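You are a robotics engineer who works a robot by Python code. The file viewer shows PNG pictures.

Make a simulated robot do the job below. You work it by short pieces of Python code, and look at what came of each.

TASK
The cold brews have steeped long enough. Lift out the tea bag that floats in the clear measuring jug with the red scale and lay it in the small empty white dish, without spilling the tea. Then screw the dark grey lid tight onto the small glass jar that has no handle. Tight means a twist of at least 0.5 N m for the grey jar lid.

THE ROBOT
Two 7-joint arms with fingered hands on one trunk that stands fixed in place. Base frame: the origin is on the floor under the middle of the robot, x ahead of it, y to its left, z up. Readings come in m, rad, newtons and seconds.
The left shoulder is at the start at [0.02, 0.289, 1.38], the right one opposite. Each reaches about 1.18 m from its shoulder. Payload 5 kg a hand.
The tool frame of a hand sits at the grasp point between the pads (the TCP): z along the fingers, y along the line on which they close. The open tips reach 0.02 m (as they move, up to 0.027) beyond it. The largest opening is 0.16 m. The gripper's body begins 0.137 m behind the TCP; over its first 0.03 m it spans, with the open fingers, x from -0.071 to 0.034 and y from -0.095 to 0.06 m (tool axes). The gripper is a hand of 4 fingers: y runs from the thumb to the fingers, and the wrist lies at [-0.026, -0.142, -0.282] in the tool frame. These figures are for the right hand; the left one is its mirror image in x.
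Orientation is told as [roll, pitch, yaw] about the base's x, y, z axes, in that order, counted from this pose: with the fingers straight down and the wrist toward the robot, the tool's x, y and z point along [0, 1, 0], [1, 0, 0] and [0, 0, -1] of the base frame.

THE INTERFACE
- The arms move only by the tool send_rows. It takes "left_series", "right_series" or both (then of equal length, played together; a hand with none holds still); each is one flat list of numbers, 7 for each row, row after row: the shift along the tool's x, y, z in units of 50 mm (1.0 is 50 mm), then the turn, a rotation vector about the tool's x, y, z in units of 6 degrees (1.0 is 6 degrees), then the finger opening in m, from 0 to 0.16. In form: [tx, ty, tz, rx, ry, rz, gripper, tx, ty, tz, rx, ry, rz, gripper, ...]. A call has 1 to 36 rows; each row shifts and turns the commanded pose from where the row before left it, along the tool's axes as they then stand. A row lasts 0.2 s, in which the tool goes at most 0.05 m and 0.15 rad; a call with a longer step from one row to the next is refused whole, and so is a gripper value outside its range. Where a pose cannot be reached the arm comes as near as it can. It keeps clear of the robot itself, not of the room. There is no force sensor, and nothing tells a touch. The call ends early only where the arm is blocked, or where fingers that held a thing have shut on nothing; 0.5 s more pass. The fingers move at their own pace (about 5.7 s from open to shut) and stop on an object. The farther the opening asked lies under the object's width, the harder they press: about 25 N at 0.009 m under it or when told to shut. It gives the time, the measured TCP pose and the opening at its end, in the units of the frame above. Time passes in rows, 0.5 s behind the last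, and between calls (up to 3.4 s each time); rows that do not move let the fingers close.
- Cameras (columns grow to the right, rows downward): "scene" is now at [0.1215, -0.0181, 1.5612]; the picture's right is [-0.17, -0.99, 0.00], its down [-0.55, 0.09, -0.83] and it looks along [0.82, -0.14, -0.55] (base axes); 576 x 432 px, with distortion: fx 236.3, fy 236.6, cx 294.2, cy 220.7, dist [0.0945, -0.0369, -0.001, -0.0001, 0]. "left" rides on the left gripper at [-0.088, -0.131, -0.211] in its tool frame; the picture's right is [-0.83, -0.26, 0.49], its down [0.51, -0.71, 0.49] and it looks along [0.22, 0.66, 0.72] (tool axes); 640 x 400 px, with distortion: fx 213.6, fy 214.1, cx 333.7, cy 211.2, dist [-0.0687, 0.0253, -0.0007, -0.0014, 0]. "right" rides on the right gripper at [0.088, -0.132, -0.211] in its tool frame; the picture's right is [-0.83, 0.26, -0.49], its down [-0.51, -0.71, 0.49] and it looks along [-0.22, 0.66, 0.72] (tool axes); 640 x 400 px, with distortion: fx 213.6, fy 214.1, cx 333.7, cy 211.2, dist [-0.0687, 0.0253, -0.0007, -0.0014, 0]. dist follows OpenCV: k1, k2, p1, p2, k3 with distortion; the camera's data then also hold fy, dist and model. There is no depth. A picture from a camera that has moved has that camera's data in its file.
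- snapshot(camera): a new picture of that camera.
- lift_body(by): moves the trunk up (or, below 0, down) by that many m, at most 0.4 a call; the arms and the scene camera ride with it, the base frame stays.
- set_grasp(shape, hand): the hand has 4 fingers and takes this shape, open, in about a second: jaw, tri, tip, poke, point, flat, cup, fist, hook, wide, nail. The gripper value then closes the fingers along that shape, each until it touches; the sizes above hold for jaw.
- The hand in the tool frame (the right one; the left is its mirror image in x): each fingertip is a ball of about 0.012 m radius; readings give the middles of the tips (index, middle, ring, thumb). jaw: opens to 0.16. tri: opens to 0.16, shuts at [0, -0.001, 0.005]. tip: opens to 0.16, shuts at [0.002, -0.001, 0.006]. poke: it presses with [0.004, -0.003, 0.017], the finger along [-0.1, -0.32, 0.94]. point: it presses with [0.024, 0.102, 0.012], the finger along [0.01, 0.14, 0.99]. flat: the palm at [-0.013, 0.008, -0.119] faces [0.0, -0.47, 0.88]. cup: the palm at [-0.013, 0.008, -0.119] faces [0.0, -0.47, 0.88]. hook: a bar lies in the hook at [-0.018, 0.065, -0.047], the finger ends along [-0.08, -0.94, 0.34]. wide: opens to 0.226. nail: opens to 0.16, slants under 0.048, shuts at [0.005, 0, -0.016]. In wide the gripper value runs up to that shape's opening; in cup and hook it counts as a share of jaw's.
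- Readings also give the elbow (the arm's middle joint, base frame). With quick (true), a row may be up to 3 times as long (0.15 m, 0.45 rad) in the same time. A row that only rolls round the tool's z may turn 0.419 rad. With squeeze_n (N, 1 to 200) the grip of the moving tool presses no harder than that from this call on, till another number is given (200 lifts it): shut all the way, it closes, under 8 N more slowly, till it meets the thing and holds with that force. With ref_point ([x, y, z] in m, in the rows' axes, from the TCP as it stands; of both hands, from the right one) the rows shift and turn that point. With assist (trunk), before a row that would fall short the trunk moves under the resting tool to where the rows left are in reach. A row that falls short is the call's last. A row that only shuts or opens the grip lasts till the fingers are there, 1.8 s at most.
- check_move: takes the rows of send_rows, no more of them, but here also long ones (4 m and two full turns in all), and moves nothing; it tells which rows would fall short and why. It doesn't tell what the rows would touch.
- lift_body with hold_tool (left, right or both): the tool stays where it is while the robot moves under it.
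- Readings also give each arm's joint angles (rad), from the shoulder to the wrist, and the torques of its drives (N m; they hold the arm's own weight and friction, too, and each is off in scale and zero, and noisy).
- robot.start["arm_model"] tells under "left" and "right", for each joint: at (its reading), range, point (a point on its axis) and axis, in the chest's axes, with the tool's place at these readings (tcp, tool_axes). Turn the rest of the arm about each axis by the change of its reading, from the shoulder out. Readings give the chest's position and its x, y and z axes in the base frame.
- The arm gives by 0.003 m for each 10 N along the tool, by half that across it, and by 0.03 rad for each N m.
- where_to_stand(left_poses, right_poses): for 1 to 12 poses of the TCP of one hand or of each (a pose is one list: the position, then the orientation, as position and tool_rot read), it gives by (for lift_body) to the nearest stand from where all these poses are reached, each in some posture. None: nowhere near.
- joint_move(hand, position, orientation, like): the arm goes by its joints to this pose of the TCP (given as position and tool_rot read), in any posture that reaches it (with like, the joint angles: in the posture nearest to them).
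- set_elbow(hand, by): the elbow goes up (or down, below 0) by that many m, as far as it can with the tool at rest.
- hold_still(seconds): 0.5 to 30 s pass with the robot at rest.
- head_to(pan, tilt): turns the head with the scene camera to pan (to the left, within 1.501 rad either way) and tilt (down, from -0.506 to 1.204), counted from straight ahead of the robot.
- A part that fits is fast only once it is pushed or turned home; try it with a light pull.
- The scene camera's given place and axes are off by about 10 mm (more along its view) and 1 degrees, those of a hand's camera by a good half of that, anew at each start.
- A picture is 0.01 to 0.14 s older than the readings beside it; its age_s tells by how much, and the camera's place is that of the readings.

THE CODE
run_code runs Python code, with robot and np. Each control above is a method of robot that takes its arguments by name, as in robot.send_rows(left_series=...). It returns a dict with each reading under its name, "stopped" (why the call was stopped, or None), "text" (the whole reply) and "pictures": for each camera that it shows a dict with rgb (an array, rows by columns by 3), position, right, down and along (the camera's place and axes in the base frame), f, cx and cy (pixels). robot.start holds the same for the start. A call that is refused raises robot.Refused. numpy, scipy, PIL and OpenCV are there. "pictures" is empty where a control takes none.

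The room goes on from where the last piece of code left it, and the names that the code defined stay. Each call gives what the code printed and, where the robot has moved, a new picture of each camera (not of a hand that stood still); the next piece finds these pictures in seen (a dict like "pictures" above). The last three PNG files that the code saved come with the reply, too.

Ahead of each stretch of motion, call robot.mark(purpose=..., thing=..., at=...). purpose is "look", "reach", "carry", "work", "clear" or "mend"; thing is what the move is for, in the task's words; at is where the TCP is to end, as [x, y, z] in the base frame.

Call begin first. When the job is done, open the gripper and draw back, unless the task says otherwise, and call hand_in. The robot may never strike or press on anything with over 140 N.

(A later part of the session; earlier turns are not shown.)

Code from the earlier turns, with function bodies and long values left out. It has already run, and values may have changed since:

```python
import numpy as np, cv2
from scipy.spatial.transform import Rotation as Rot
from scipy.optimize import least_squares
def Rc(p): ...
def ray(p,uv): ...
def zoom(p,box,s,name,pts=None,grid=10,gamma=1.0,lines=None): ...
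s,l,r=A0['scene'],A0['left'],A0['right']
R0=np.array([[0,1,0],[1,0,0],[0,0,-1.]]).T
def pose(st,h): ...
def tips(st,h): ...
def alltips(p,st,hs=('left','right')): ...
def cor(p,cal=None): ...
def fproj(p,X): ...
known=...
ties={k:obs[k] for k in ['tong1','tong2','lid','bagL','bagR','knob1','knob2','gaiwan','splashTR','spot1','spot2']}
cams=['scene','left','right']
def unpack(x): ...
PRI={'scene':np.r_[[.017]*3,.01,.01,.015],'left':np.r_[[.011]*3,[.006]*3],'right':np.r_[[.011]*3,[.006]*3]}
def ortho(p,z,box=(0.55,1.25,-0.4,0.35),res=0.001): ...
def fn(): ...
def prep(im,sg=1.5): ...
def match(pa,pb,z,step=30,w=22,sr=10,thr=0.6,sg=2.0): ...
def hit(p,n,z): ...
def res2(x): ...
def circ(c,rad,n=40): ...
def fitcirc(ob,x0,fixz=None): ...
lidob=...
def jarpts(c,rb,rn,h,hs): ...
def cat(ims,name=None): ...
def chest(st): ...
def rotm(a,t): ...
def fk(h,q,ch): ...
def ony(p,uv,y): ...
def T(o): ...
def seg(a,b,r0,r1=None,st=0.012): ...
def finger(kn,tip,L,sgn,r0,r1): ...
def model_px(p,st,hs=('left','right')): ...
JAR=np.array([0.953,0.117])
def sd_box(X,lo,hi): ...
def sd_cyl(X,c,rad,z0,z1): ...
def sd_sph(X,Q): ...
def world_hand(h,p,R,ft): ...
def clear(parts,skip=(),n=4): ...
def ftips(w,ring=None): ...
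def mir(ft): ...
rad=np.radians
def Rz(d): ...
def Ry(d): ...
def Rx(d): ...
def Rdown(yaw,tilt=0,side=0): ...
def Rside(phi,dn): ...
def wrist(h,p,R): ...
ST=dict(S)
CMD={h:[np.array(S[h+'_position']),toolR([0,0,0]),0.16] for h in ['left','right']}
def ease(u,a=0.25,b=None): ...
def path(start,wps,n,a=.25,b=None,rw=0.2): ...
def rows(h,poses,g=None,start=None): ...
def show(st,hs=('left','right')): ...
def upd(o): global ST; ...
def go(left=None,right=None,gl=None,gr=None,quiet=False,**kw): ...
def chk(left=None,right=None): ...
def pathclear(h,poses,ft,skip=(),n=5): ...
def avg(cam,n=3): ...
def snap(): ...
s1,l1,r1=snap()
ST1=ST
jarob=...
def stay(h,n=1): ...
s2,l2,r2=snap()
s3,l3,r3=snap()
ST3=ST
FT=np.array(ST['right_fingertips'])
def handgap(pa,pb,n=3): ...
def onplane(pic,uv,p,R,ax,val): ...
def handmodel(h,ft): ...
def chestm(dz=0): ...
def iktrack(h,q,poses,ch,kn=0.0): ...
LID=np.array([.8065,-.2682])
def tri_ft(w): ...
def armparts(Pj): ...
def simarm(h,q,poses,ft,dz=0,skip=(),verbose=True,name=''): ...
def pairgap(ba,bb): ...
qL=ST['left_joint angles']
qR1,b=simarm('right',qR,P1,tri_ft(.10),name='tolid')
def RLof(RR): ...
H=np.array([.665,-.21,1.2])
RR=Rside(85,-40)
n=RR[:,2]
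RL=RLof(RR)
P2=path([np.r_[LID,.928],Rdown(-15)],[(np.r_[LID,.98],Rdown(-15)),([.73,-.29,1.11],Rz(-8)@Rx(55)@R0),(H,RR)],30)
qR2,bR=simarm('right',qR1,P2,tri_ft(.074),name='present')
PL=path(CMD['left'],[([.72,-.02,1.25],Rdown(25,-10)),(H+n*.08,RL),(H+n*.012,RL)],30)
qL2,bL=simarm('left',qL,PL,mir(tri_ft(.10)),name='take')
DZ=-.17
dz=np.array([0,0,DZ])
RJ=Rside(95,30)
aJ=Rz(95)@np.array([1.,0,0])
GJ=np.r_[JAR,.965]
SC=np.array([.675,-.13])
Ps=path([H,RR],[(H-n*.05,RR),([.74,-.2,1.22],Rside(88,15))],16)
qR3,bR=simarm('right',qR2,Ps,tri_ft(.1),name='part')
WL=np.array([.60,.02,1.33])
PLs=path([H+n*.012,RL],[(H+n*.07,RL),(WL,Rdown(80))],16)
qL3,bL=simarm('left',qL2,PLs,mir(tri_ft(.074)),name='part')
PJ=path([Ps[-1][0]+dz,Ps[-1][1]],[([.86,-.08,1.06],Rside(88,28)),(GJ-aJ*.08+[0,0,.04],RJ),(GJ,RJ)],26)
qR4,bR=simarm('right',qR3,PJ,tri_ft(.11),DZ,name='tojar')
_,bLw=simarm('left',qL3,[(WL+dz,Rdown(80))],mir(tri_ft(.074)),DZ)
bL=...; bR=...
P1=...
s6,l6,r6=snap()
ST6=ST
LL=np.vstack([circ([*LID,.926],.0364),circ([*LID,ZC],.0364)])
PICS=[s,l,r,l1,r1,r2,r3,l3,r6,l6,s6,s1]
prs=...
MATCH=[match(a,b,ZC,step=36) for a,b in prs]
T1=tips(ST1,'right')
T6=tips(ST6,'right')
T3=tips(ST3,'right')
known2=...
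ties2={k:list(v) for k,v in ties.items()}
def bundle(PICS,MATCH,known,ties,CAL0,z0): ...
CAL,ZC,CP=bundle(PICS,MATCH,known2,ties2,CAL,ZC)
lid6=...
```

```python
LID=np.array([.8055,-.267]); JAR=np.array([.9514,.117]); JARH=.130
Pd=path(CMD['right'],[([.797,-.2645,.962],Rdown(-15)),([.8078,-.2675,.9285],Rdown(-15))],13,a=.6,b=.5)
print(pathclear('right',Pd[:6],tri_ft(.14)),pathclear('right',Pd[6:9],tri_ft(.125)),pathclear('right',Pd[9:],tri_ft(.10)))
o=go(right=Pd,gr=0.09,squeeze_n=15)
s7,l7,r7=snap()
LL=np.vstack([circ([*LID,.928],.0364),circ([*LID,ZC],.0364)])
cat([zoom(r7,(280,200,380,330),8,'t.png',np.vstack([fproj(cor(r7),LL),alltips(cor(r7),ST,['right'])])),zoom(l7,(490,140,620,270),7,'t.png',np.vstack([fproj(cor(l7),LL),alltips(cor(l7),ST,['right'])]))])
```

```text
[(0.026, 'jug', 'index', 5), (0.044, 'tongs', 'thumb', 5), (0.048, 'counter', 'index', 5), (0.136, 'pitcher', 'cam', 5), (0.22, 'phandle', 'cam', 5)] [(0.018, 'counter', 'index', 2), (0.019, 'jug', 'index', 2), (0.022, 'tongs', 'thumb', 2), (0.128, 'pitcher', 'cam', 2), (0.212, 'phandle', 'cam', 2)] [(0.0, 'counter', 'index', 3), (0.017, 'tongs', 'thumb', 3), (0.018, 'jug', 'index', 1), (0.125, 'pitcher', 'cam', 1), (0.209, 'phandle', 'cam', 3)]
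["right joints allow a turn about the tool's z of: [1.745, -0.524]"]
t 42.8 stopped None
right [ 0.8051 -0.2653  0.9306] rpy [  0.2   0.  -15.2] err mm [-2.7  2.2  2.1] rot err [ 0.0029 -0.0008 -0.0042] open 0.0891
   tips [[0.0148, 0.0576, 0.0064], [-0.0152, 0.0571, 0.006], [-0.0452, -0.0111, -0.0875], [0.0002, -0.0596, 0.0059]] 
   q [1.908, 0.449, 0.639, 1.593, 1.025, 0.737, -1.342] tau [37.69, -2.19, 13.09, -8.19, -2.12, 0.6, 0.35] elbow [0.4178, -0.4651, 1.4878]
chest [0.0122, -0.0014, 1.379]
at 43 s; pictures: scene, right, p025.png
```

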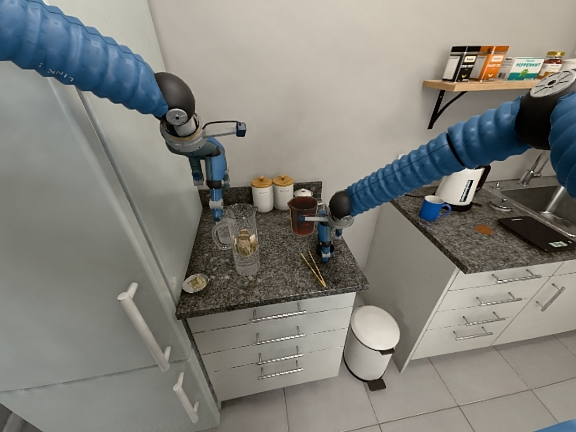

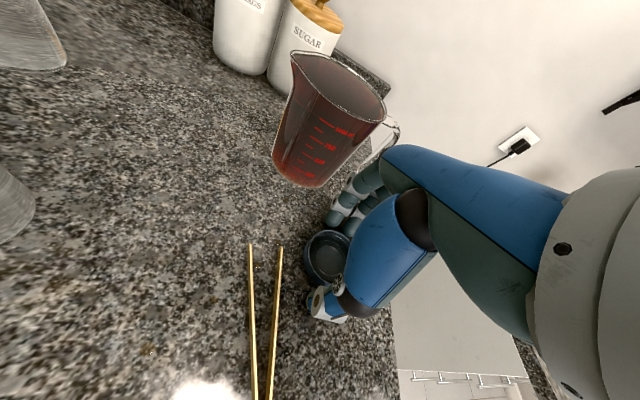

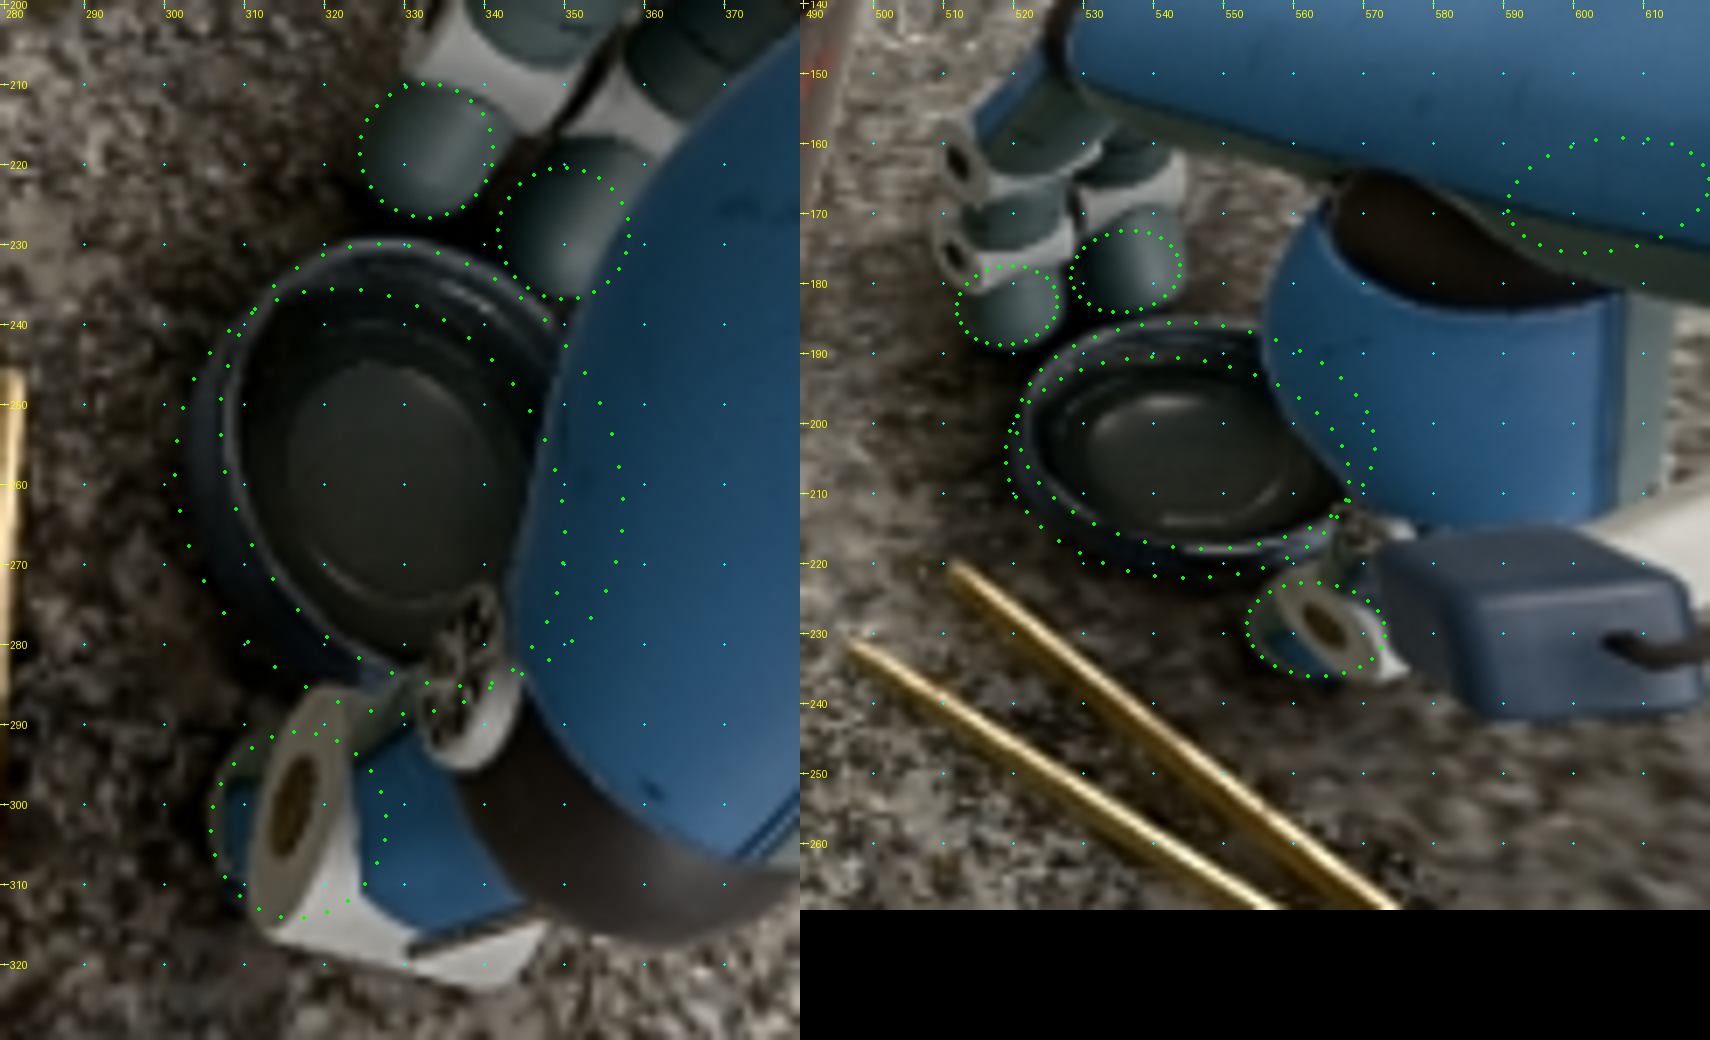

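```python
p0=CMD['right'][0]+[.0008,-.0025,-.0018];Rr=CMD['right'][1]
o=go(right=[((p0+CMD['right'][0])/2,Rr),(p0,Rr),(p0,Rr),(p0,Rr)],gr=[.09,.09,0,0],squeeze_n=15)
ST8=ST
if 0.060<ST['right_opening']<0.08:
    robot.mark(purpose='carry',thing='dark grey lid, to turn it over into the left hand',at=[0.665,-0.21,1.2])
    o=go(right=path(CMD['right'],[(p0+[0,0,.035],Rr)],5,a=.7,b=.3),gr=0)
s8,l8,r8=snap()
cat([zoom(r8,(280,200,380,330),8,'t.png',alltips(cor(r8),ST,['right'])),zoom(l8,(490,120,630,270),7,'t.png',alltips(cor(l8),ST,['right']))])
```

```text
["right joints allow a turn about the tool's z of: [1.745, -0.524]"]
t 45.9 stopped None
right [ 0.8073 -0.2674  0.9301] rpy [  0.4   0.  -15.2] err mm [-1.3  2.6  3.4] rot err [ 0.0068 -0.0018 -0.0032] open 0.0647
   tips [[0.0163, 0.0416, 0.0056], [-0.015, 0.0435, 0.0053], [-0.0448, -0.0088, -0.1006], [0.0001, -0.0513, 0.0045]] 
   q [1.906, 0.454, 0.639, 1.588, 1.025, 0.728, -1.346] tau [35.6, -1.64, 11.41, -6.65, -1.68, 0.84, 0.08] elbow [0.4169, -0.4658, 1.4894]
chest [0.0118, -0.0011, 1.379]
["right joints allow a turn about the tool's z of: [1.745, -0.524]"]
t 47.4 stopped None
right [ 0.8079 -0.2688  0.9625] rpy [  0.2   0.1 -15.2] err mm [-0.7  1.2  0.8] rot err [ 0.0032  0.0002 -0.0042] open 0.0647
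   tips [[0.0163, 0.0416, 0.0056], [-0.015, 0.0435, 0.0053], [-0.0446, -0.0069, -0.103], [0.0001, -0.0513, 0.0045]] 
   q [1.967, 0.459, 0.632, 1.614, 1.084, 0.738, -1.389] tau [38.69, -1.87, 13.12, -8.75, -2.15, 0.64, 0.27] elbow [0.4079, -0.4706, 1.5117]
chest [0.0123, -0.0014, 1.379]
at 47 s; pictures: scene, right, p026.png
```

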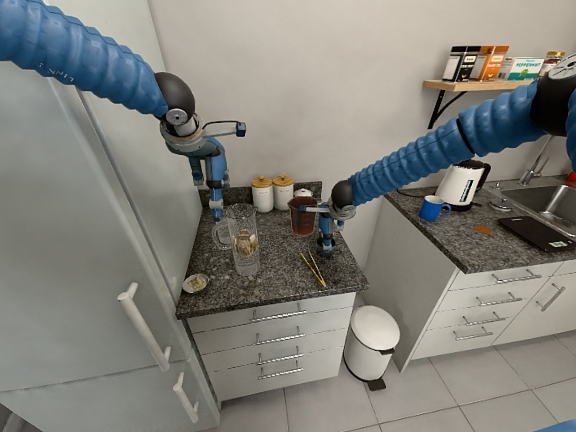

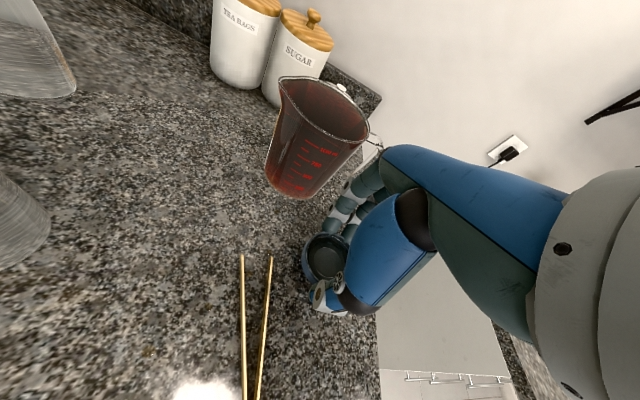

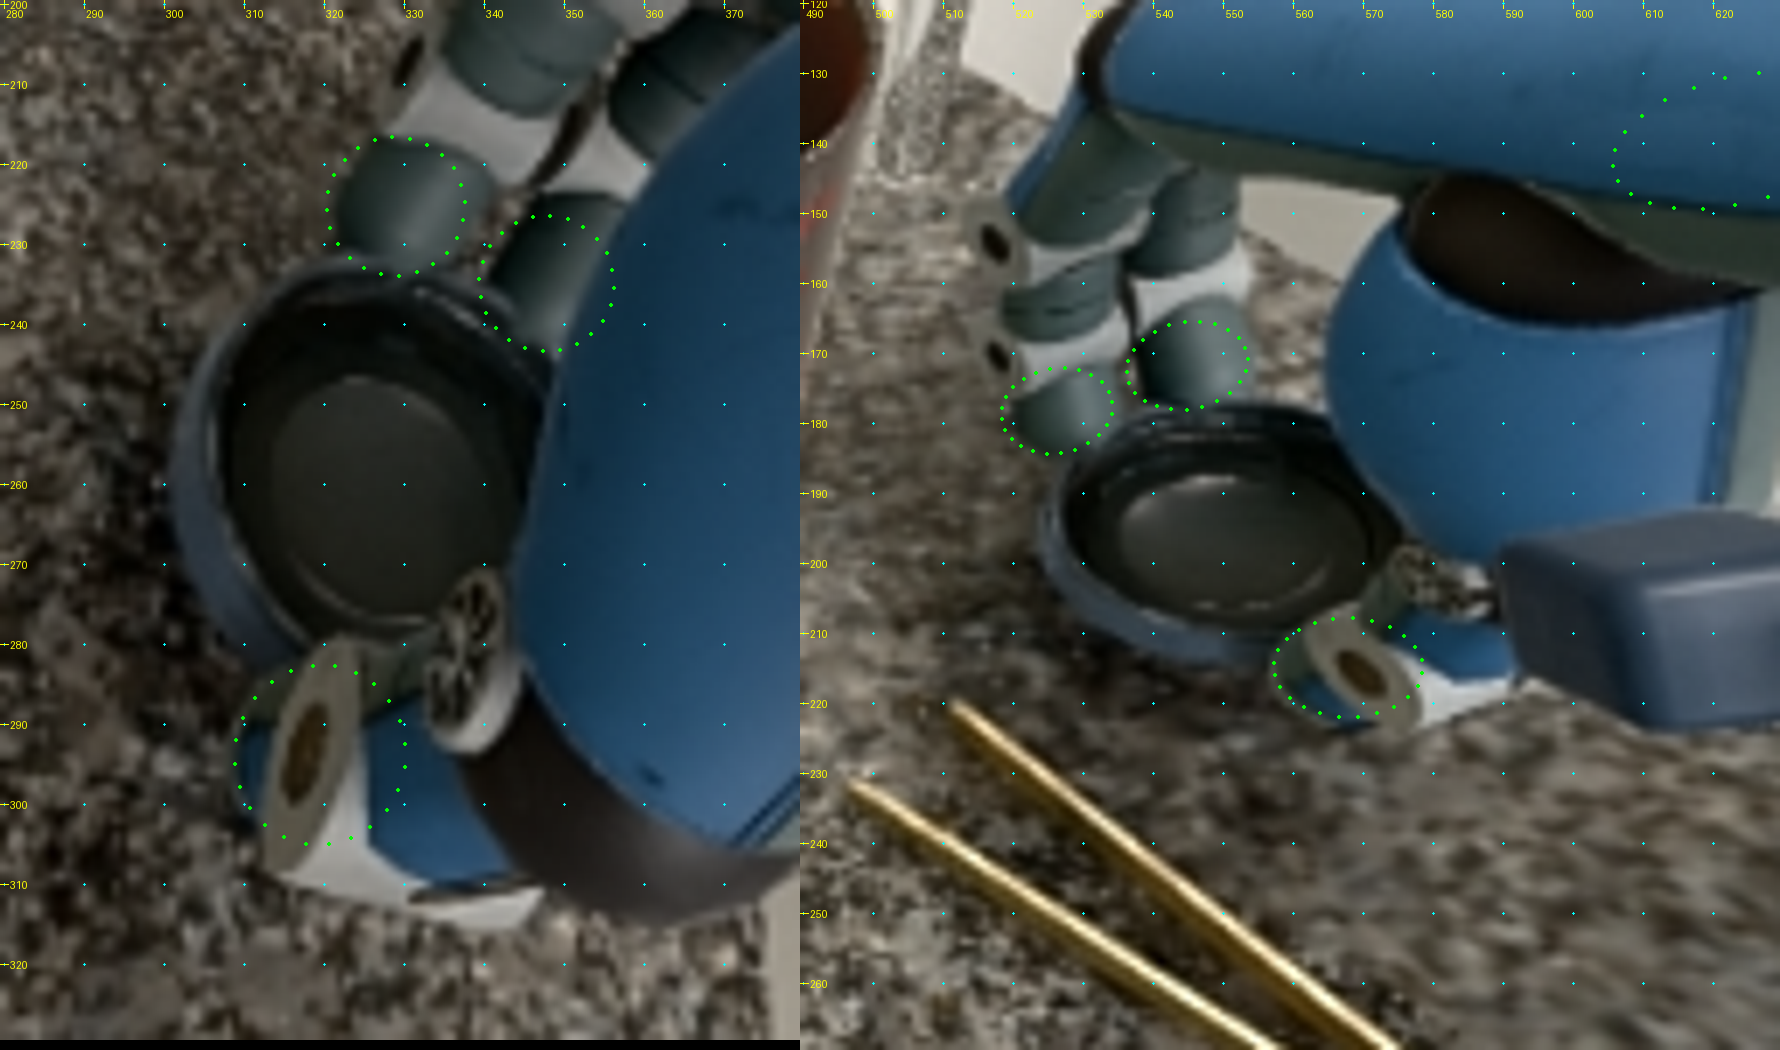

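```python
def fitcirc3(ob,p,R,x0,rfix=None,wn=0.0):
    rs=[]
    for pic,uvs in ob:
        for uv in uvs:
            o,d=ray(cor(pic),uv);rs.append(((o-p)@R,d@R))
    def f(x):
        n=np.array([x[3],x[4],1.]);n/=np.linalg.norm(n);c=x[:3]
        return [np.linalg.norm(o+d*((c-o)@n)/(d@n)-c)-x[5] for o,d in rs]+([] if rfix is None else [(x[5]-rfix)*10])+[wn*x[3],wn*x[4]]
    so=least_squares(f,x0,x_scale=.01);return so.x,np.abs(so.fun).max()
p,R=pose(ST,'right')
ob=[(r8,[(306,252),(307,246),(310.5,239.5),(316,235),(325,232.5),(333,234),(341,238.5),(346.5,244.5),(306.7,261),(309.5,269),(314,276)]),
(l8,[(526,194),(528,187.5),(534,182),(543,178.5),(553,177.5),(563,179.5),(528.5,201),(535,206.5),(545,209.8),(555,210.3)])]
print(fitcirc3(ob,p,R,[0,0,0,0,0,.036],.0364))
H=np.array([.665,-.21,1.2]);RR=Rside(85,-40);n=RR[:,2];RL=RLof(RR)
P2=path(CMD['right'],[([.79,-.28,1.02],Rz(-13)@Rx(15)@R0),([.73,-.285,1.115],Rz(-8)@Rx(62)@R0),(H,RR)],27,a=.2,b=.3)
qR2,bR=simarm('right',ST['right_joint angles'],P2,ST['right_fingertips'],name='present')
LC=H+RR@[0,-.003,.002]
PL=path(CMD['left'],[([.735,.0,1.255],Rdown(22,-8)),(LC+n*.075,RL)],27,a=.25,b=.3)
qL2,bL=simarm('left',ST['left_joint angles'],PL,mir(tri_ft(.16)),name='take');print(pairgap(bR,bL))
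for h,Pq in (('right',P2),('left',PL)):
    rr=np.array(rows(h,Pq)).reshape(-1,7);print(np.linalg.norm(rr[:,:3],axis=1).max(),np.linalg.norm(rr[:,3:6],axis=1).max()*rad(6))
print(chk(left=PL,right=P2))
```

```text
(array([-0.0011, -0.0053,  0.0035,  0.0268, -0.0376,  0.0364]), np.float64(0.0021924944969784407))
present right maxerr 0.0002 q [ 1.4   0.87  0.86  1.7   1.53 -1.37 -1.31] margin [0.85 0.86 1.7  0.71 1.34 0.64 1.53] dq 0.15 elbow [ 0.33 -0.61  1.3 ] 
     [(0.028, 'jug', 'index', 0), (0.037, 'counter', 'middle', 0), (0.042, 'tongs', 'thumb', 0), (0.136, 'pitcher', 'cam', 0)]
take left maxerr 0.0002 q [ 2.24  0.05  0.93  1.34  2.55  1.11 -0.78] margin [0.59 0.34 1.63 0.87 0.3  0.73 1.15] dq 0.07 elbow [0.4  0.29 1.64] 
     [(0.032, 'fridge', 'fore', 0), (0.036, 'pitcher', 'middle', 16), (0.074, 'phandle', 'thumb', 0), (0.15, 'jar', 'middle', 0)]
((0.082, 'middle', 'index'), 26)
0.35907189938578044 0.11563693936224449
0.3692182136973169 0.1037299794394648
every row is in reach
left fingertips at the last pose, as now bent (base frame): [[0.685, -0.097, 1.177], [0.656, -0.094, 1.176], [0.626, -0.086, 1.315], [0.66, -0.212, 1.32]]
right fingertips at the last pose, as now bent (base frame): [[0.705, -0.218, 1.218], [0.708, -0.198, 1.194], [0.652, -0.258, 1.101], [0.613, -0.2, 1.205]]
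at 47 s; pictures: scene
```

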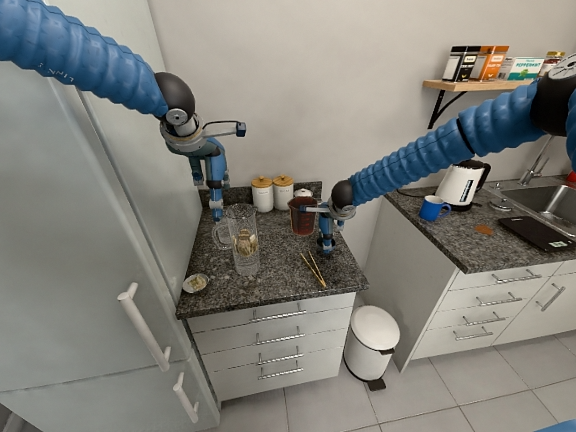

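```python
o=go(left=PL,right=P2,gl=0.10,gr=0)
s9,l9,r9=snap(); ST9=ST
cat([zoom(r9,(250,180,390,330),6,'t.png',alltips(cor(r9),ST)),zoom(l9,(290,180,430,330),6,'t.png',alltips(cor(l9),ST))])
zoom(s9,(280,160,400,280),9,fn(),alltips(cor(s9),ST))
```

```text
["left joints allow a turn about the tool's z of: [1.047, -4.189]", "right joints allow a turn about the tool's z of: [2.443, -1.745]"]
t 54.1 stopped None
left [ 0.6652 -0.1494  1.2506] rpy [-0.1 49.7 84.7] err mm [-2.   1.6  1.1] rot err [ 0.0046 -0.0011 -0.0038] open 0.1013
   tips [[-0.0148, 0.0624, 0.0063], [0.0158, 0.0617, 0.0054], [0.0451, -0.0112, -0.0873], [-0.0001, -0.064, 0.0052]] 
   q [2.21, 0.094, 1.002, 1.367, 2.47, 1.133, -0.733] tau [62.22, 8.24, 19.49, -8.3, 0.53, -1.21, 0.12] elbow [0.3899, 0.3017, 1.6291]
right [ 0.6633 -0.2099  1.2022] rpy [130.1   0.1  -5.2] err mm [-1.7  0.1  2.2] rot err [ 0.0022  0.0018 -0.0027] open 0.0643
   tips [[0.0164, 0.0409, 0.0061], [-0.0157, 0.0439, 0.0061], [-0.0446, -0.0069, -0.103], [-0.0003, -0.0501, 0.0054]] 
   q [1.412, 0.873, 0.859, 1.723, 1.534, -1.367, -1.33] tau [30.73, 3.91, 15.55, 6.48, -1.18, -3.02, -0.35] elbow [0.3199, -0.6151, 1.3088]
chest [0.0106, -0.0041, 1.377]
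at 54 s; pictures: scene, right, left, p027.png, p028.png
```

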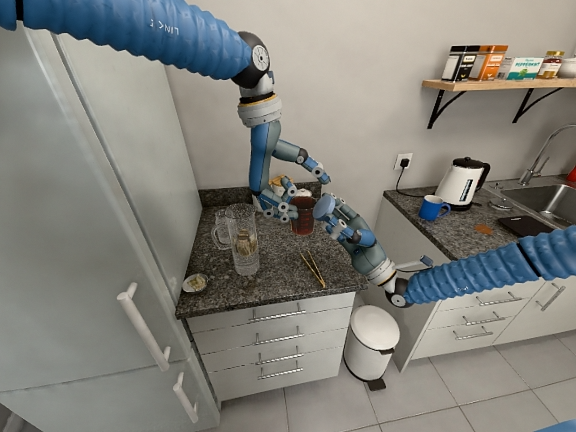

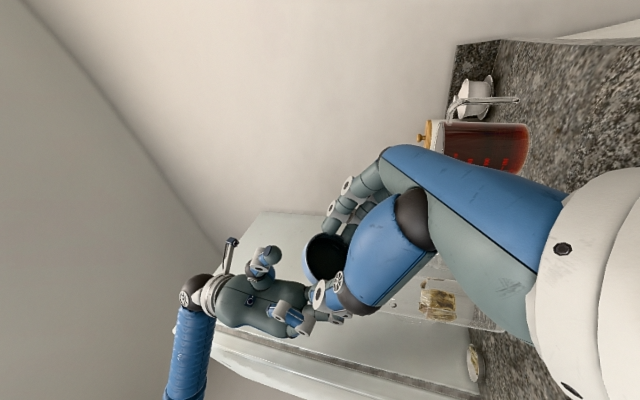

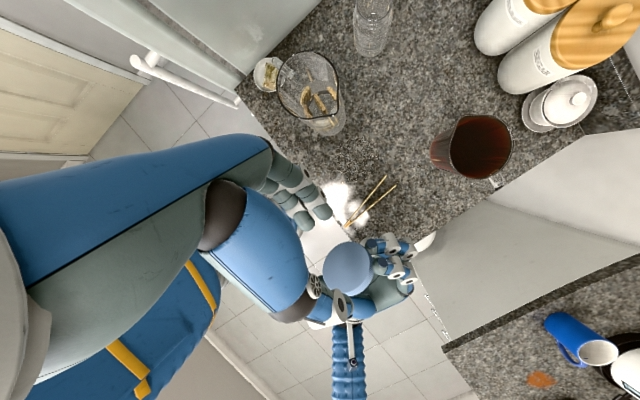

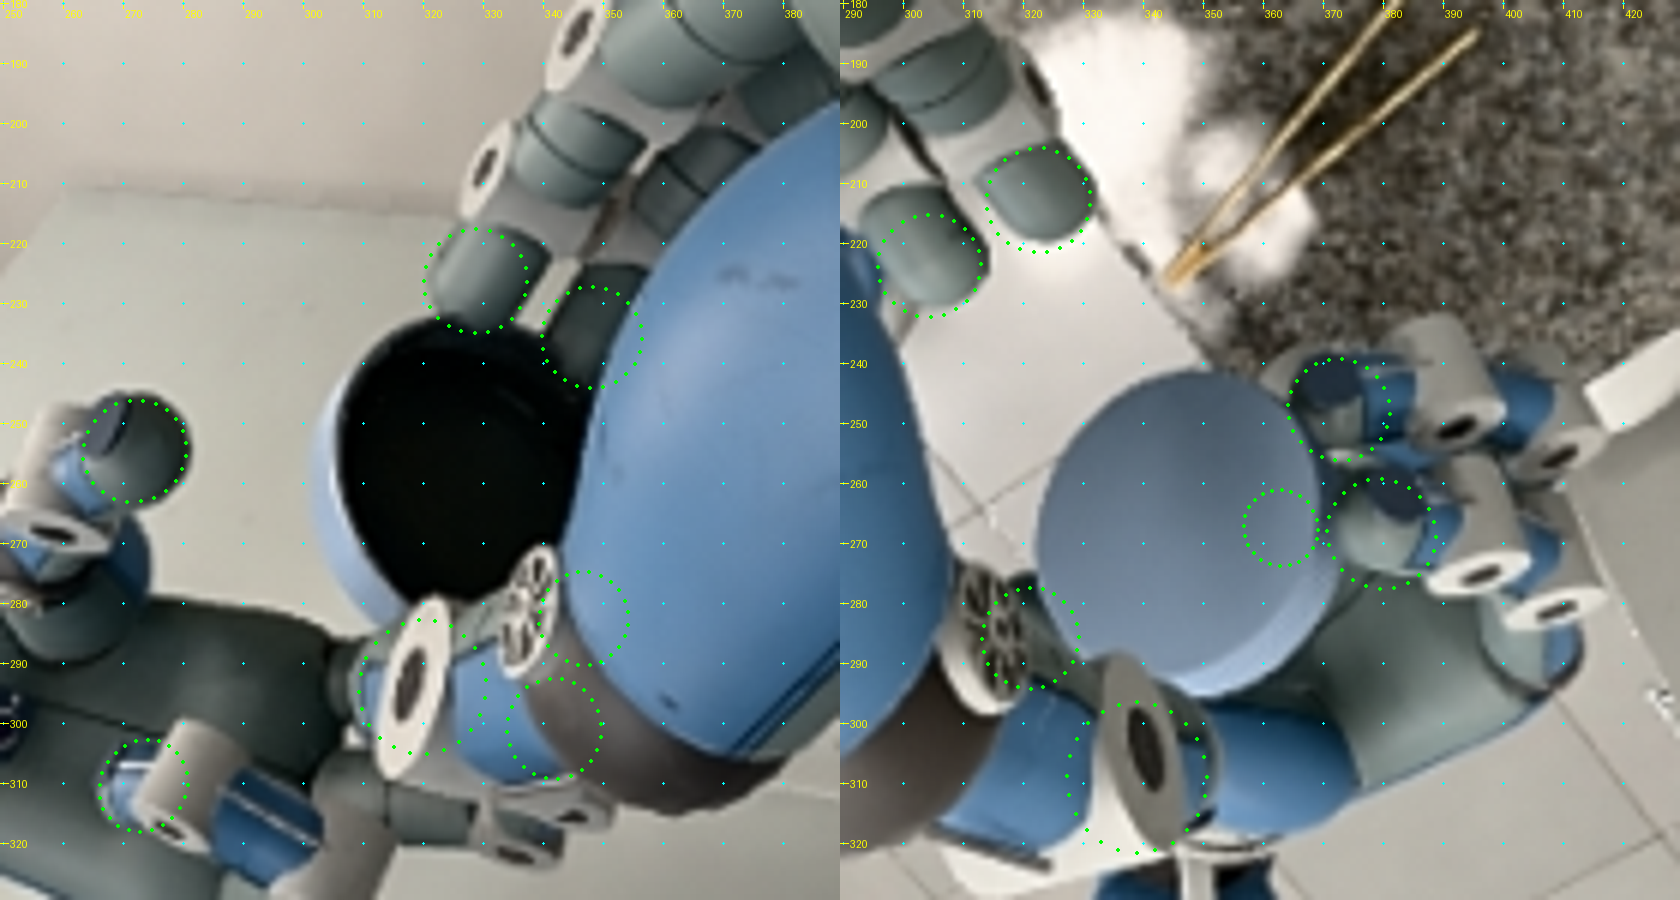

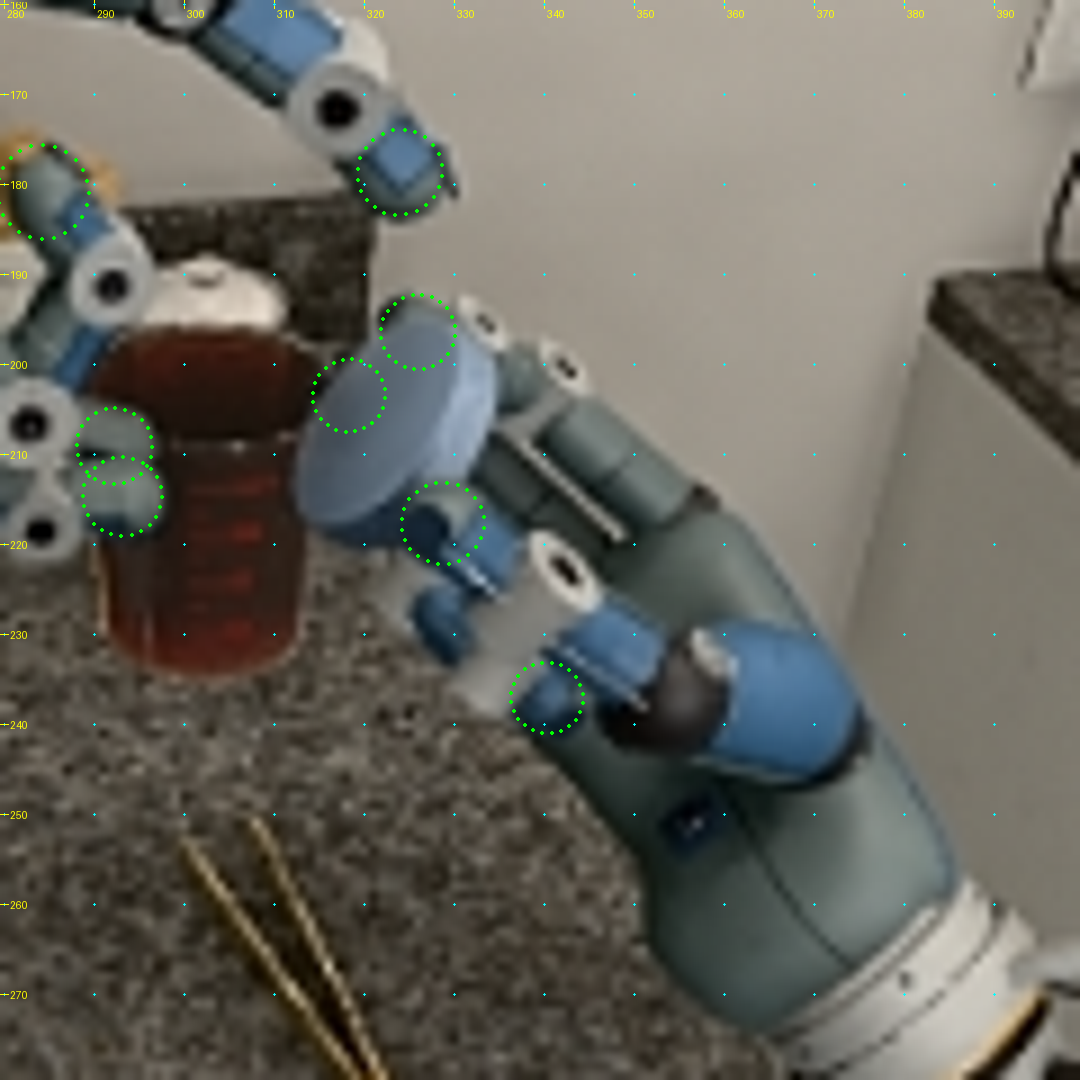

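```python
def cylpts(c,n,rad_,h,m=60,ch=0.0):
    n=n/np.linalg.norm(n);a=np.cross(n,[.3,.5,.81]);a/=np.linalg.norm(a);b=np.cross(n,a);t=np.linspace(0,2*np.pi,m,endpoint=False);C=np.outer(np.cos(t),a)+np.outer(np.sin(t),b)
    return np.vstack([c-n*h/2+rad_*C,c+n*h/2+rad_*C])
from scipy.spatial import ConvexHull
def silfit(ob,p,R,x0,prior=(.0368,.017),w=(3e3,3e3),wn=0):
    cps=[(cor(pic),np.array(uv,float)) for pic,uv in ob]
    def f(x):
        X=p+cylpts(x[:3],np.array([x[3],x[4],1.]),x[5],x[6],120)@R.T;out=[]
        for cp,uv in cps:
            eq=ConvexHull(fproj(cp,X)).equations;out.append((uv@eq[:,:2].T+eq[:,2]).max(1))
        return np.r_[np.concatenate(out),(x[5]-prior[0])*w[0],(x[6]-prior[1])*w[1],wn*x[3],wn*x[4]]
    so=least_squares(f,x0,x_scale=.01,diff_step=None);return so.x,so.fun.round(1)
ob=[(l9,[(322.2,270),(324.5,259),(330,250),(338,243.5),(349,241),(358,243.5),(364,250),(368,262),(367.5,284),(360,292),(350,295.5),(342,294),(325,281)]),
(r9,[(301,257),(302.5,248),(307,241),(314,235),(322,232.3),(333,234),(341,238),(302.5,267),(307,276.5),(312,282.5)]),
(s9,[(312.5,213),(314,206.5),(318,200.5),(323,196),(328,193.7),(332.5,196.5),(334.6,202),(333,208),(318,219.3),(314,217.3)])]
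p,R=pose(ST,'right');x,e=silfit(ob,p,R,[0,-.004,.011,0,0,.0368,.017],w=(300,300));print(x,e)
X=p+cylpts(x[:3],np.array([x[3],x[4],1.]),x[5],x[6],40)@R.T
cat([zoom(r9,(290,220,360,300),8,'t.png',fproj(cor(r9),X),gamma=.6),zoom(l9,(310,230,390,310),8,'t.png',fproj(cor(l9),X)),zoom(s9,(305,185,345,225),15,'t.png',fproj(cor(s9),X))])
LCw=p+R@x[:3];LN=R@np.array([x[3],x[4],1.]);LN/=np.linalg.norm(LN);pl,Rl=pose(ST,'left');print(LCw,LN,'in left tool',(LCw-pl)@Rl,LN@Rl)
```

```text
[-0.002  -0.0008  0.0146  0.0474 -0.0144  0.0364  0.0137] [-0.4 -0.1  0.4  1.   1.3  1.2 -0.5 -3.9 -0.6 -0.3 -0.6 -1.4 -1.3  0.4
  0.9  1.1  1.2  0.6 -0.1  0.3  0.1 -0.   0.  -1.3 -1.3 -1.1 -0.6  0.8
  1.1  0.6  0.7  0.3  0.5 -0.1 -1.   0.  -0. ]
[ 0.6637 -0.1974  1.2101] [0.0529 0.7315 0.6798] in left tool [-0.0028 -0.0001  0.0628] [ 0.0133 -0.0448 -0.9989]
at 54 s; pictures: p029.png
```

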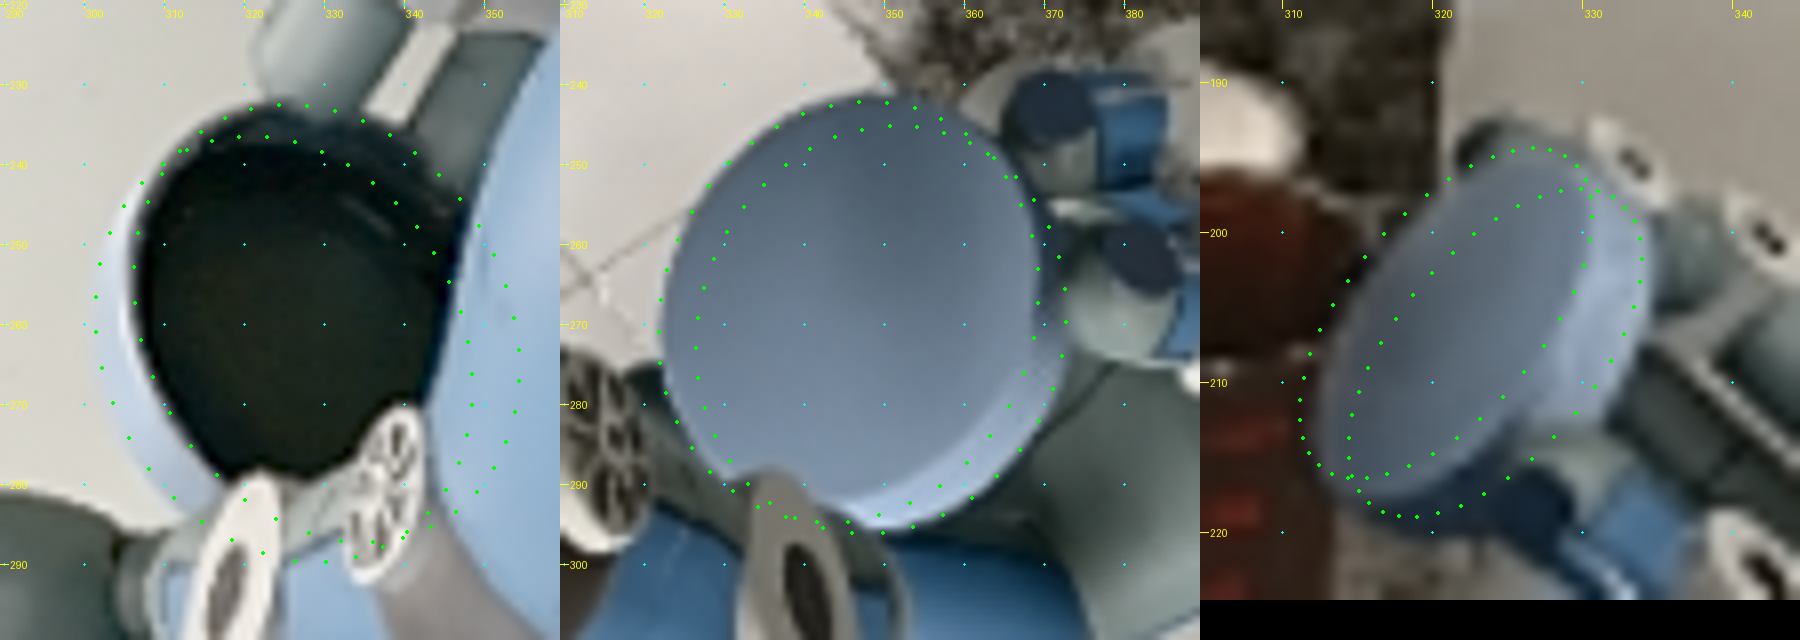

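```python
ob[0]=(l9,[q for q in ob[0][1] if q!=(368,262)])
x,e=silfit(ob,p,R,[0,-.004,.011,0,0,.0368,.017],prior=(.0366,.016),w=(2000,2000),wn=60);print(x,e)
LCw=p+R@np.array([x[0],(x[1]-.004)/2,(x[2]+.0115)/2]);LN=R@np.array([x[3]/2,x[4]/2,1.]);LN/=np.linalg.norm(LN)
pl,Rl=pose(ST,'left');ax=np.cross(Rl[:,2],-LN);dR=Rot.from_rotvec(ax).as_matrix();print(ax)
Rt=dR@Rl;pt=LCw-Rt@[0,-.002,.0065]
tgt=(pt-(pl-CMD['left'][0]),dR@CMD['left'][1])
print(tgt[0],handgap(world_hand('left',pt,Rt,mir(tri_ft(.072))),world_hand('right',p,R,ST['right_fingertips'])))
robot.mark(purpose='reach',thing='dark grey lid, taken by its top side from the right hand',at=list(map(float,pt)))
o=go(left=path(CMD['left'],[tgt],8,a=.4,b=.6),gl=0.09,squeeze_n=15)
s9,l9,r9=snap(); ST9=ST
cat([zoom(r9,(260,200,390,330),7,'t.png',alltips(cor(r9),ST)),zoom(l9,(290,190,420,320),7,'t.png',alltips(cor(l9),ST))])
zoom(s9,(290,170,360,240),14,fn(),alltips(cor(s9),ST))
```

```text
[-0.0023 -0.0001  0.0144  0.0025 -0.0034  0.0364  0.0158] [-0.3  0.   0.4  0.9  0.8  0.5 -0.9 -1.  -0.4 -0.5 -1.2 -1.2  0.2  0.9
  1.3  0.9  0.  -1.  -0.9 -0.1 -0.2  0.  -1.3 -1.3 -1.3 -1.   0.7  1.1
  0.8  0.8  0.1  0.5 -0.4 -0.4  0.2 -0.2]
[-0.0014 -0.0004  0.0006]
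[ 0.6648 -0.1938  1.2104] [(0.024, 'index', 'middle'), (0.027, 'thumb', 'index'), (0.038, 'middle', 'thumb')]
["left joints allow a turn about the tool's z of: [1.047, -4.189]"]
t 56.1 stopped None
left [ 0.6627 -0.1915  1.2124] rpy [ 0.1 49.7 84.7] err mm [-2.1  2.3  2. ] rot err [ 0.0061  0.0006 -0.0059] open 0.0894
   tips [[-0.0147, 0.0563, 0.0057], [0.0149, 0.0576, 0.0062], [0.0451, -0.0112, -0.0873], [0.0, -0.058, 0.0047]] 
   q [2.152, 0.014, 1.002, 1.328, 2.449, 1.086, -0.696] tau [63.27, 8.43, 18.93, -8.12, 0.41, -1.47, 0.12] elbow [0.404, 0.2649, 1.6091]
chest [0.0108, -0.0045, 1.377]
at 56 s; pictures: scene, left, p030.png, p031.png
```

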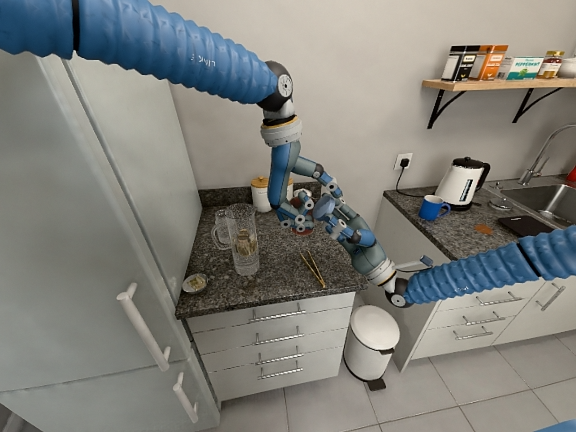

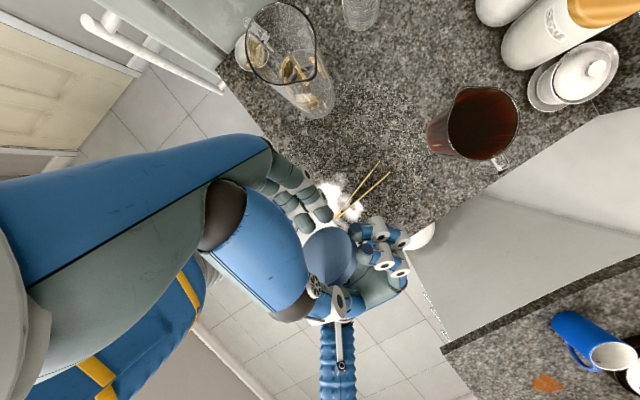

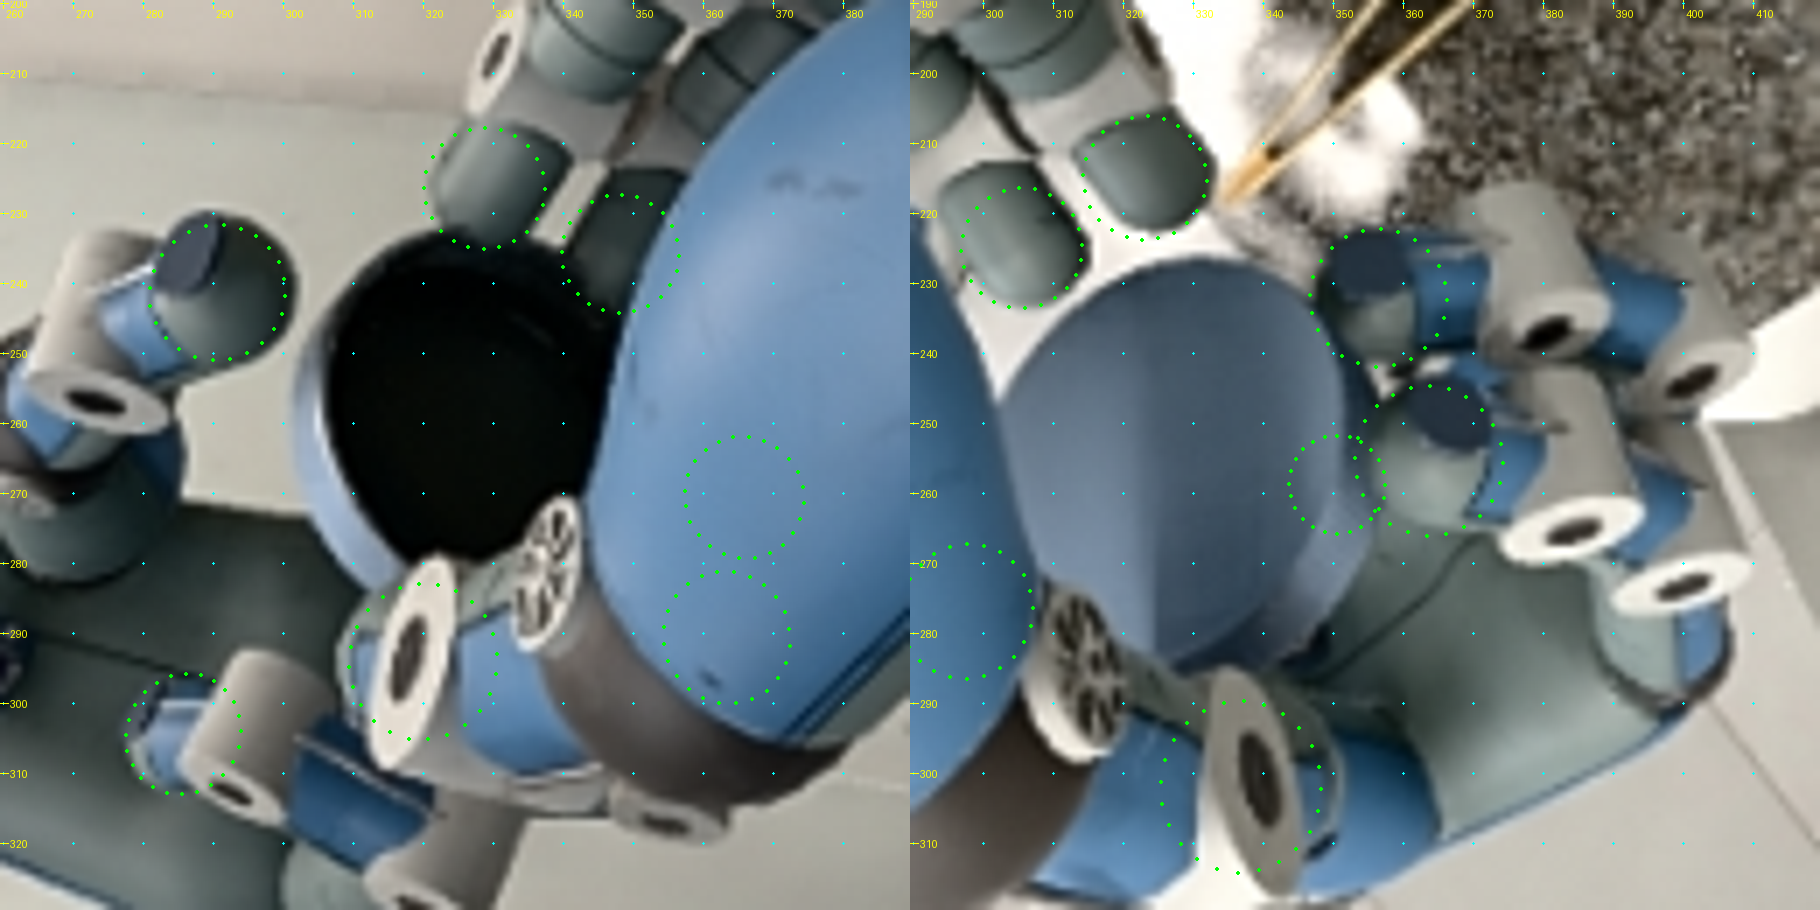

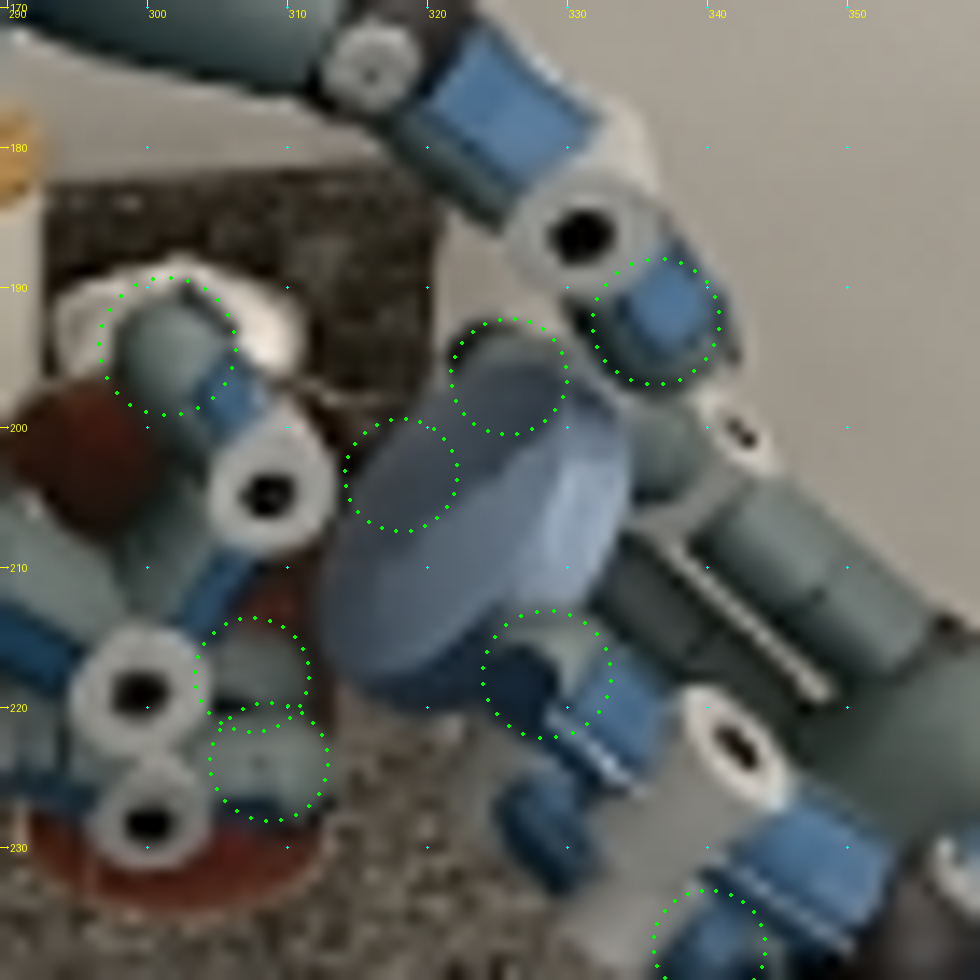

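```python
p0=CMD['left'][0]+CMD['left'][1]@[0,0,.0022];Rr=CMD['left'][1]
o=go(left=[(p0,Rr)]*4,gl=[.09,.09,0,0],squeeze_n=15); show(ST,['right'])
s9,l9,r9=snap(); ST9=ST
cat([zoom(r9,(260,200,390,330),5,'t.png',alltips(cor(r9),ST)),zoom(l9,(290,190,420,320),5,'t.png',alltips(cor(l9),ST)),zoom(s9,(295,175,355,240),10,'t.png',alltips(cor(s9),ST))])
```

```text
["left joints allow a turn about the tool's z of: [1.047, -4.189]"]
t 58.9 stopped None
left [ 0.6619 -0.1944  1.2094] rpy [-0.1 49.7 84.7] err mm [-2.8  1.   0.4] rot err [ 0.006  -0.0007 -0.0043] open 0.0649
   tips [[-0.0159, 0.0421, 0.0075], [0.0153, 0.0415, 0.0056], [0.0452, -0.0083, -0.1021], [-0.0002, -0.0499, 0.0039]] 
   q [2.15, 0.01, 1.002, 1.325, 2.449, 1.082, -0.695] tau [63.49, 9.0, 20.0, -8.64, 0.59, -1.45, 0.02] elbow [0.4052, 0.2632, 1.6057]
chest [0.0107, -0.0046, 1.377]
t 58.9 stopped None
right [ 0.6634 -0.21    1.2023] rpy [130.1   0.1  -5.2] err mm [-1.6 -0.   2.3] rot err [ 0.0022  0.0018 -0.0027] open 0.0642
   tips [[0.0164, 0.0409, 0.0061], [-0.0157, 0.0439, 0.0061], [-0.0446, -0.0069, -0.103], [-0.0003, -0.0501, 0.0054]] 
   q [1.412, 0.873, 0.859, 1.724, 1.536, -1.365, -1.33] tau [30.75, 3.91, 15.23, 6.76, -1.21, -2.85, -0.44] elbow [0.3199, -0.6151, 1.3088]
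chest [0.0107, -0.0046, 1.377]
at 59 s; pictures: scene, left, p032.png
```

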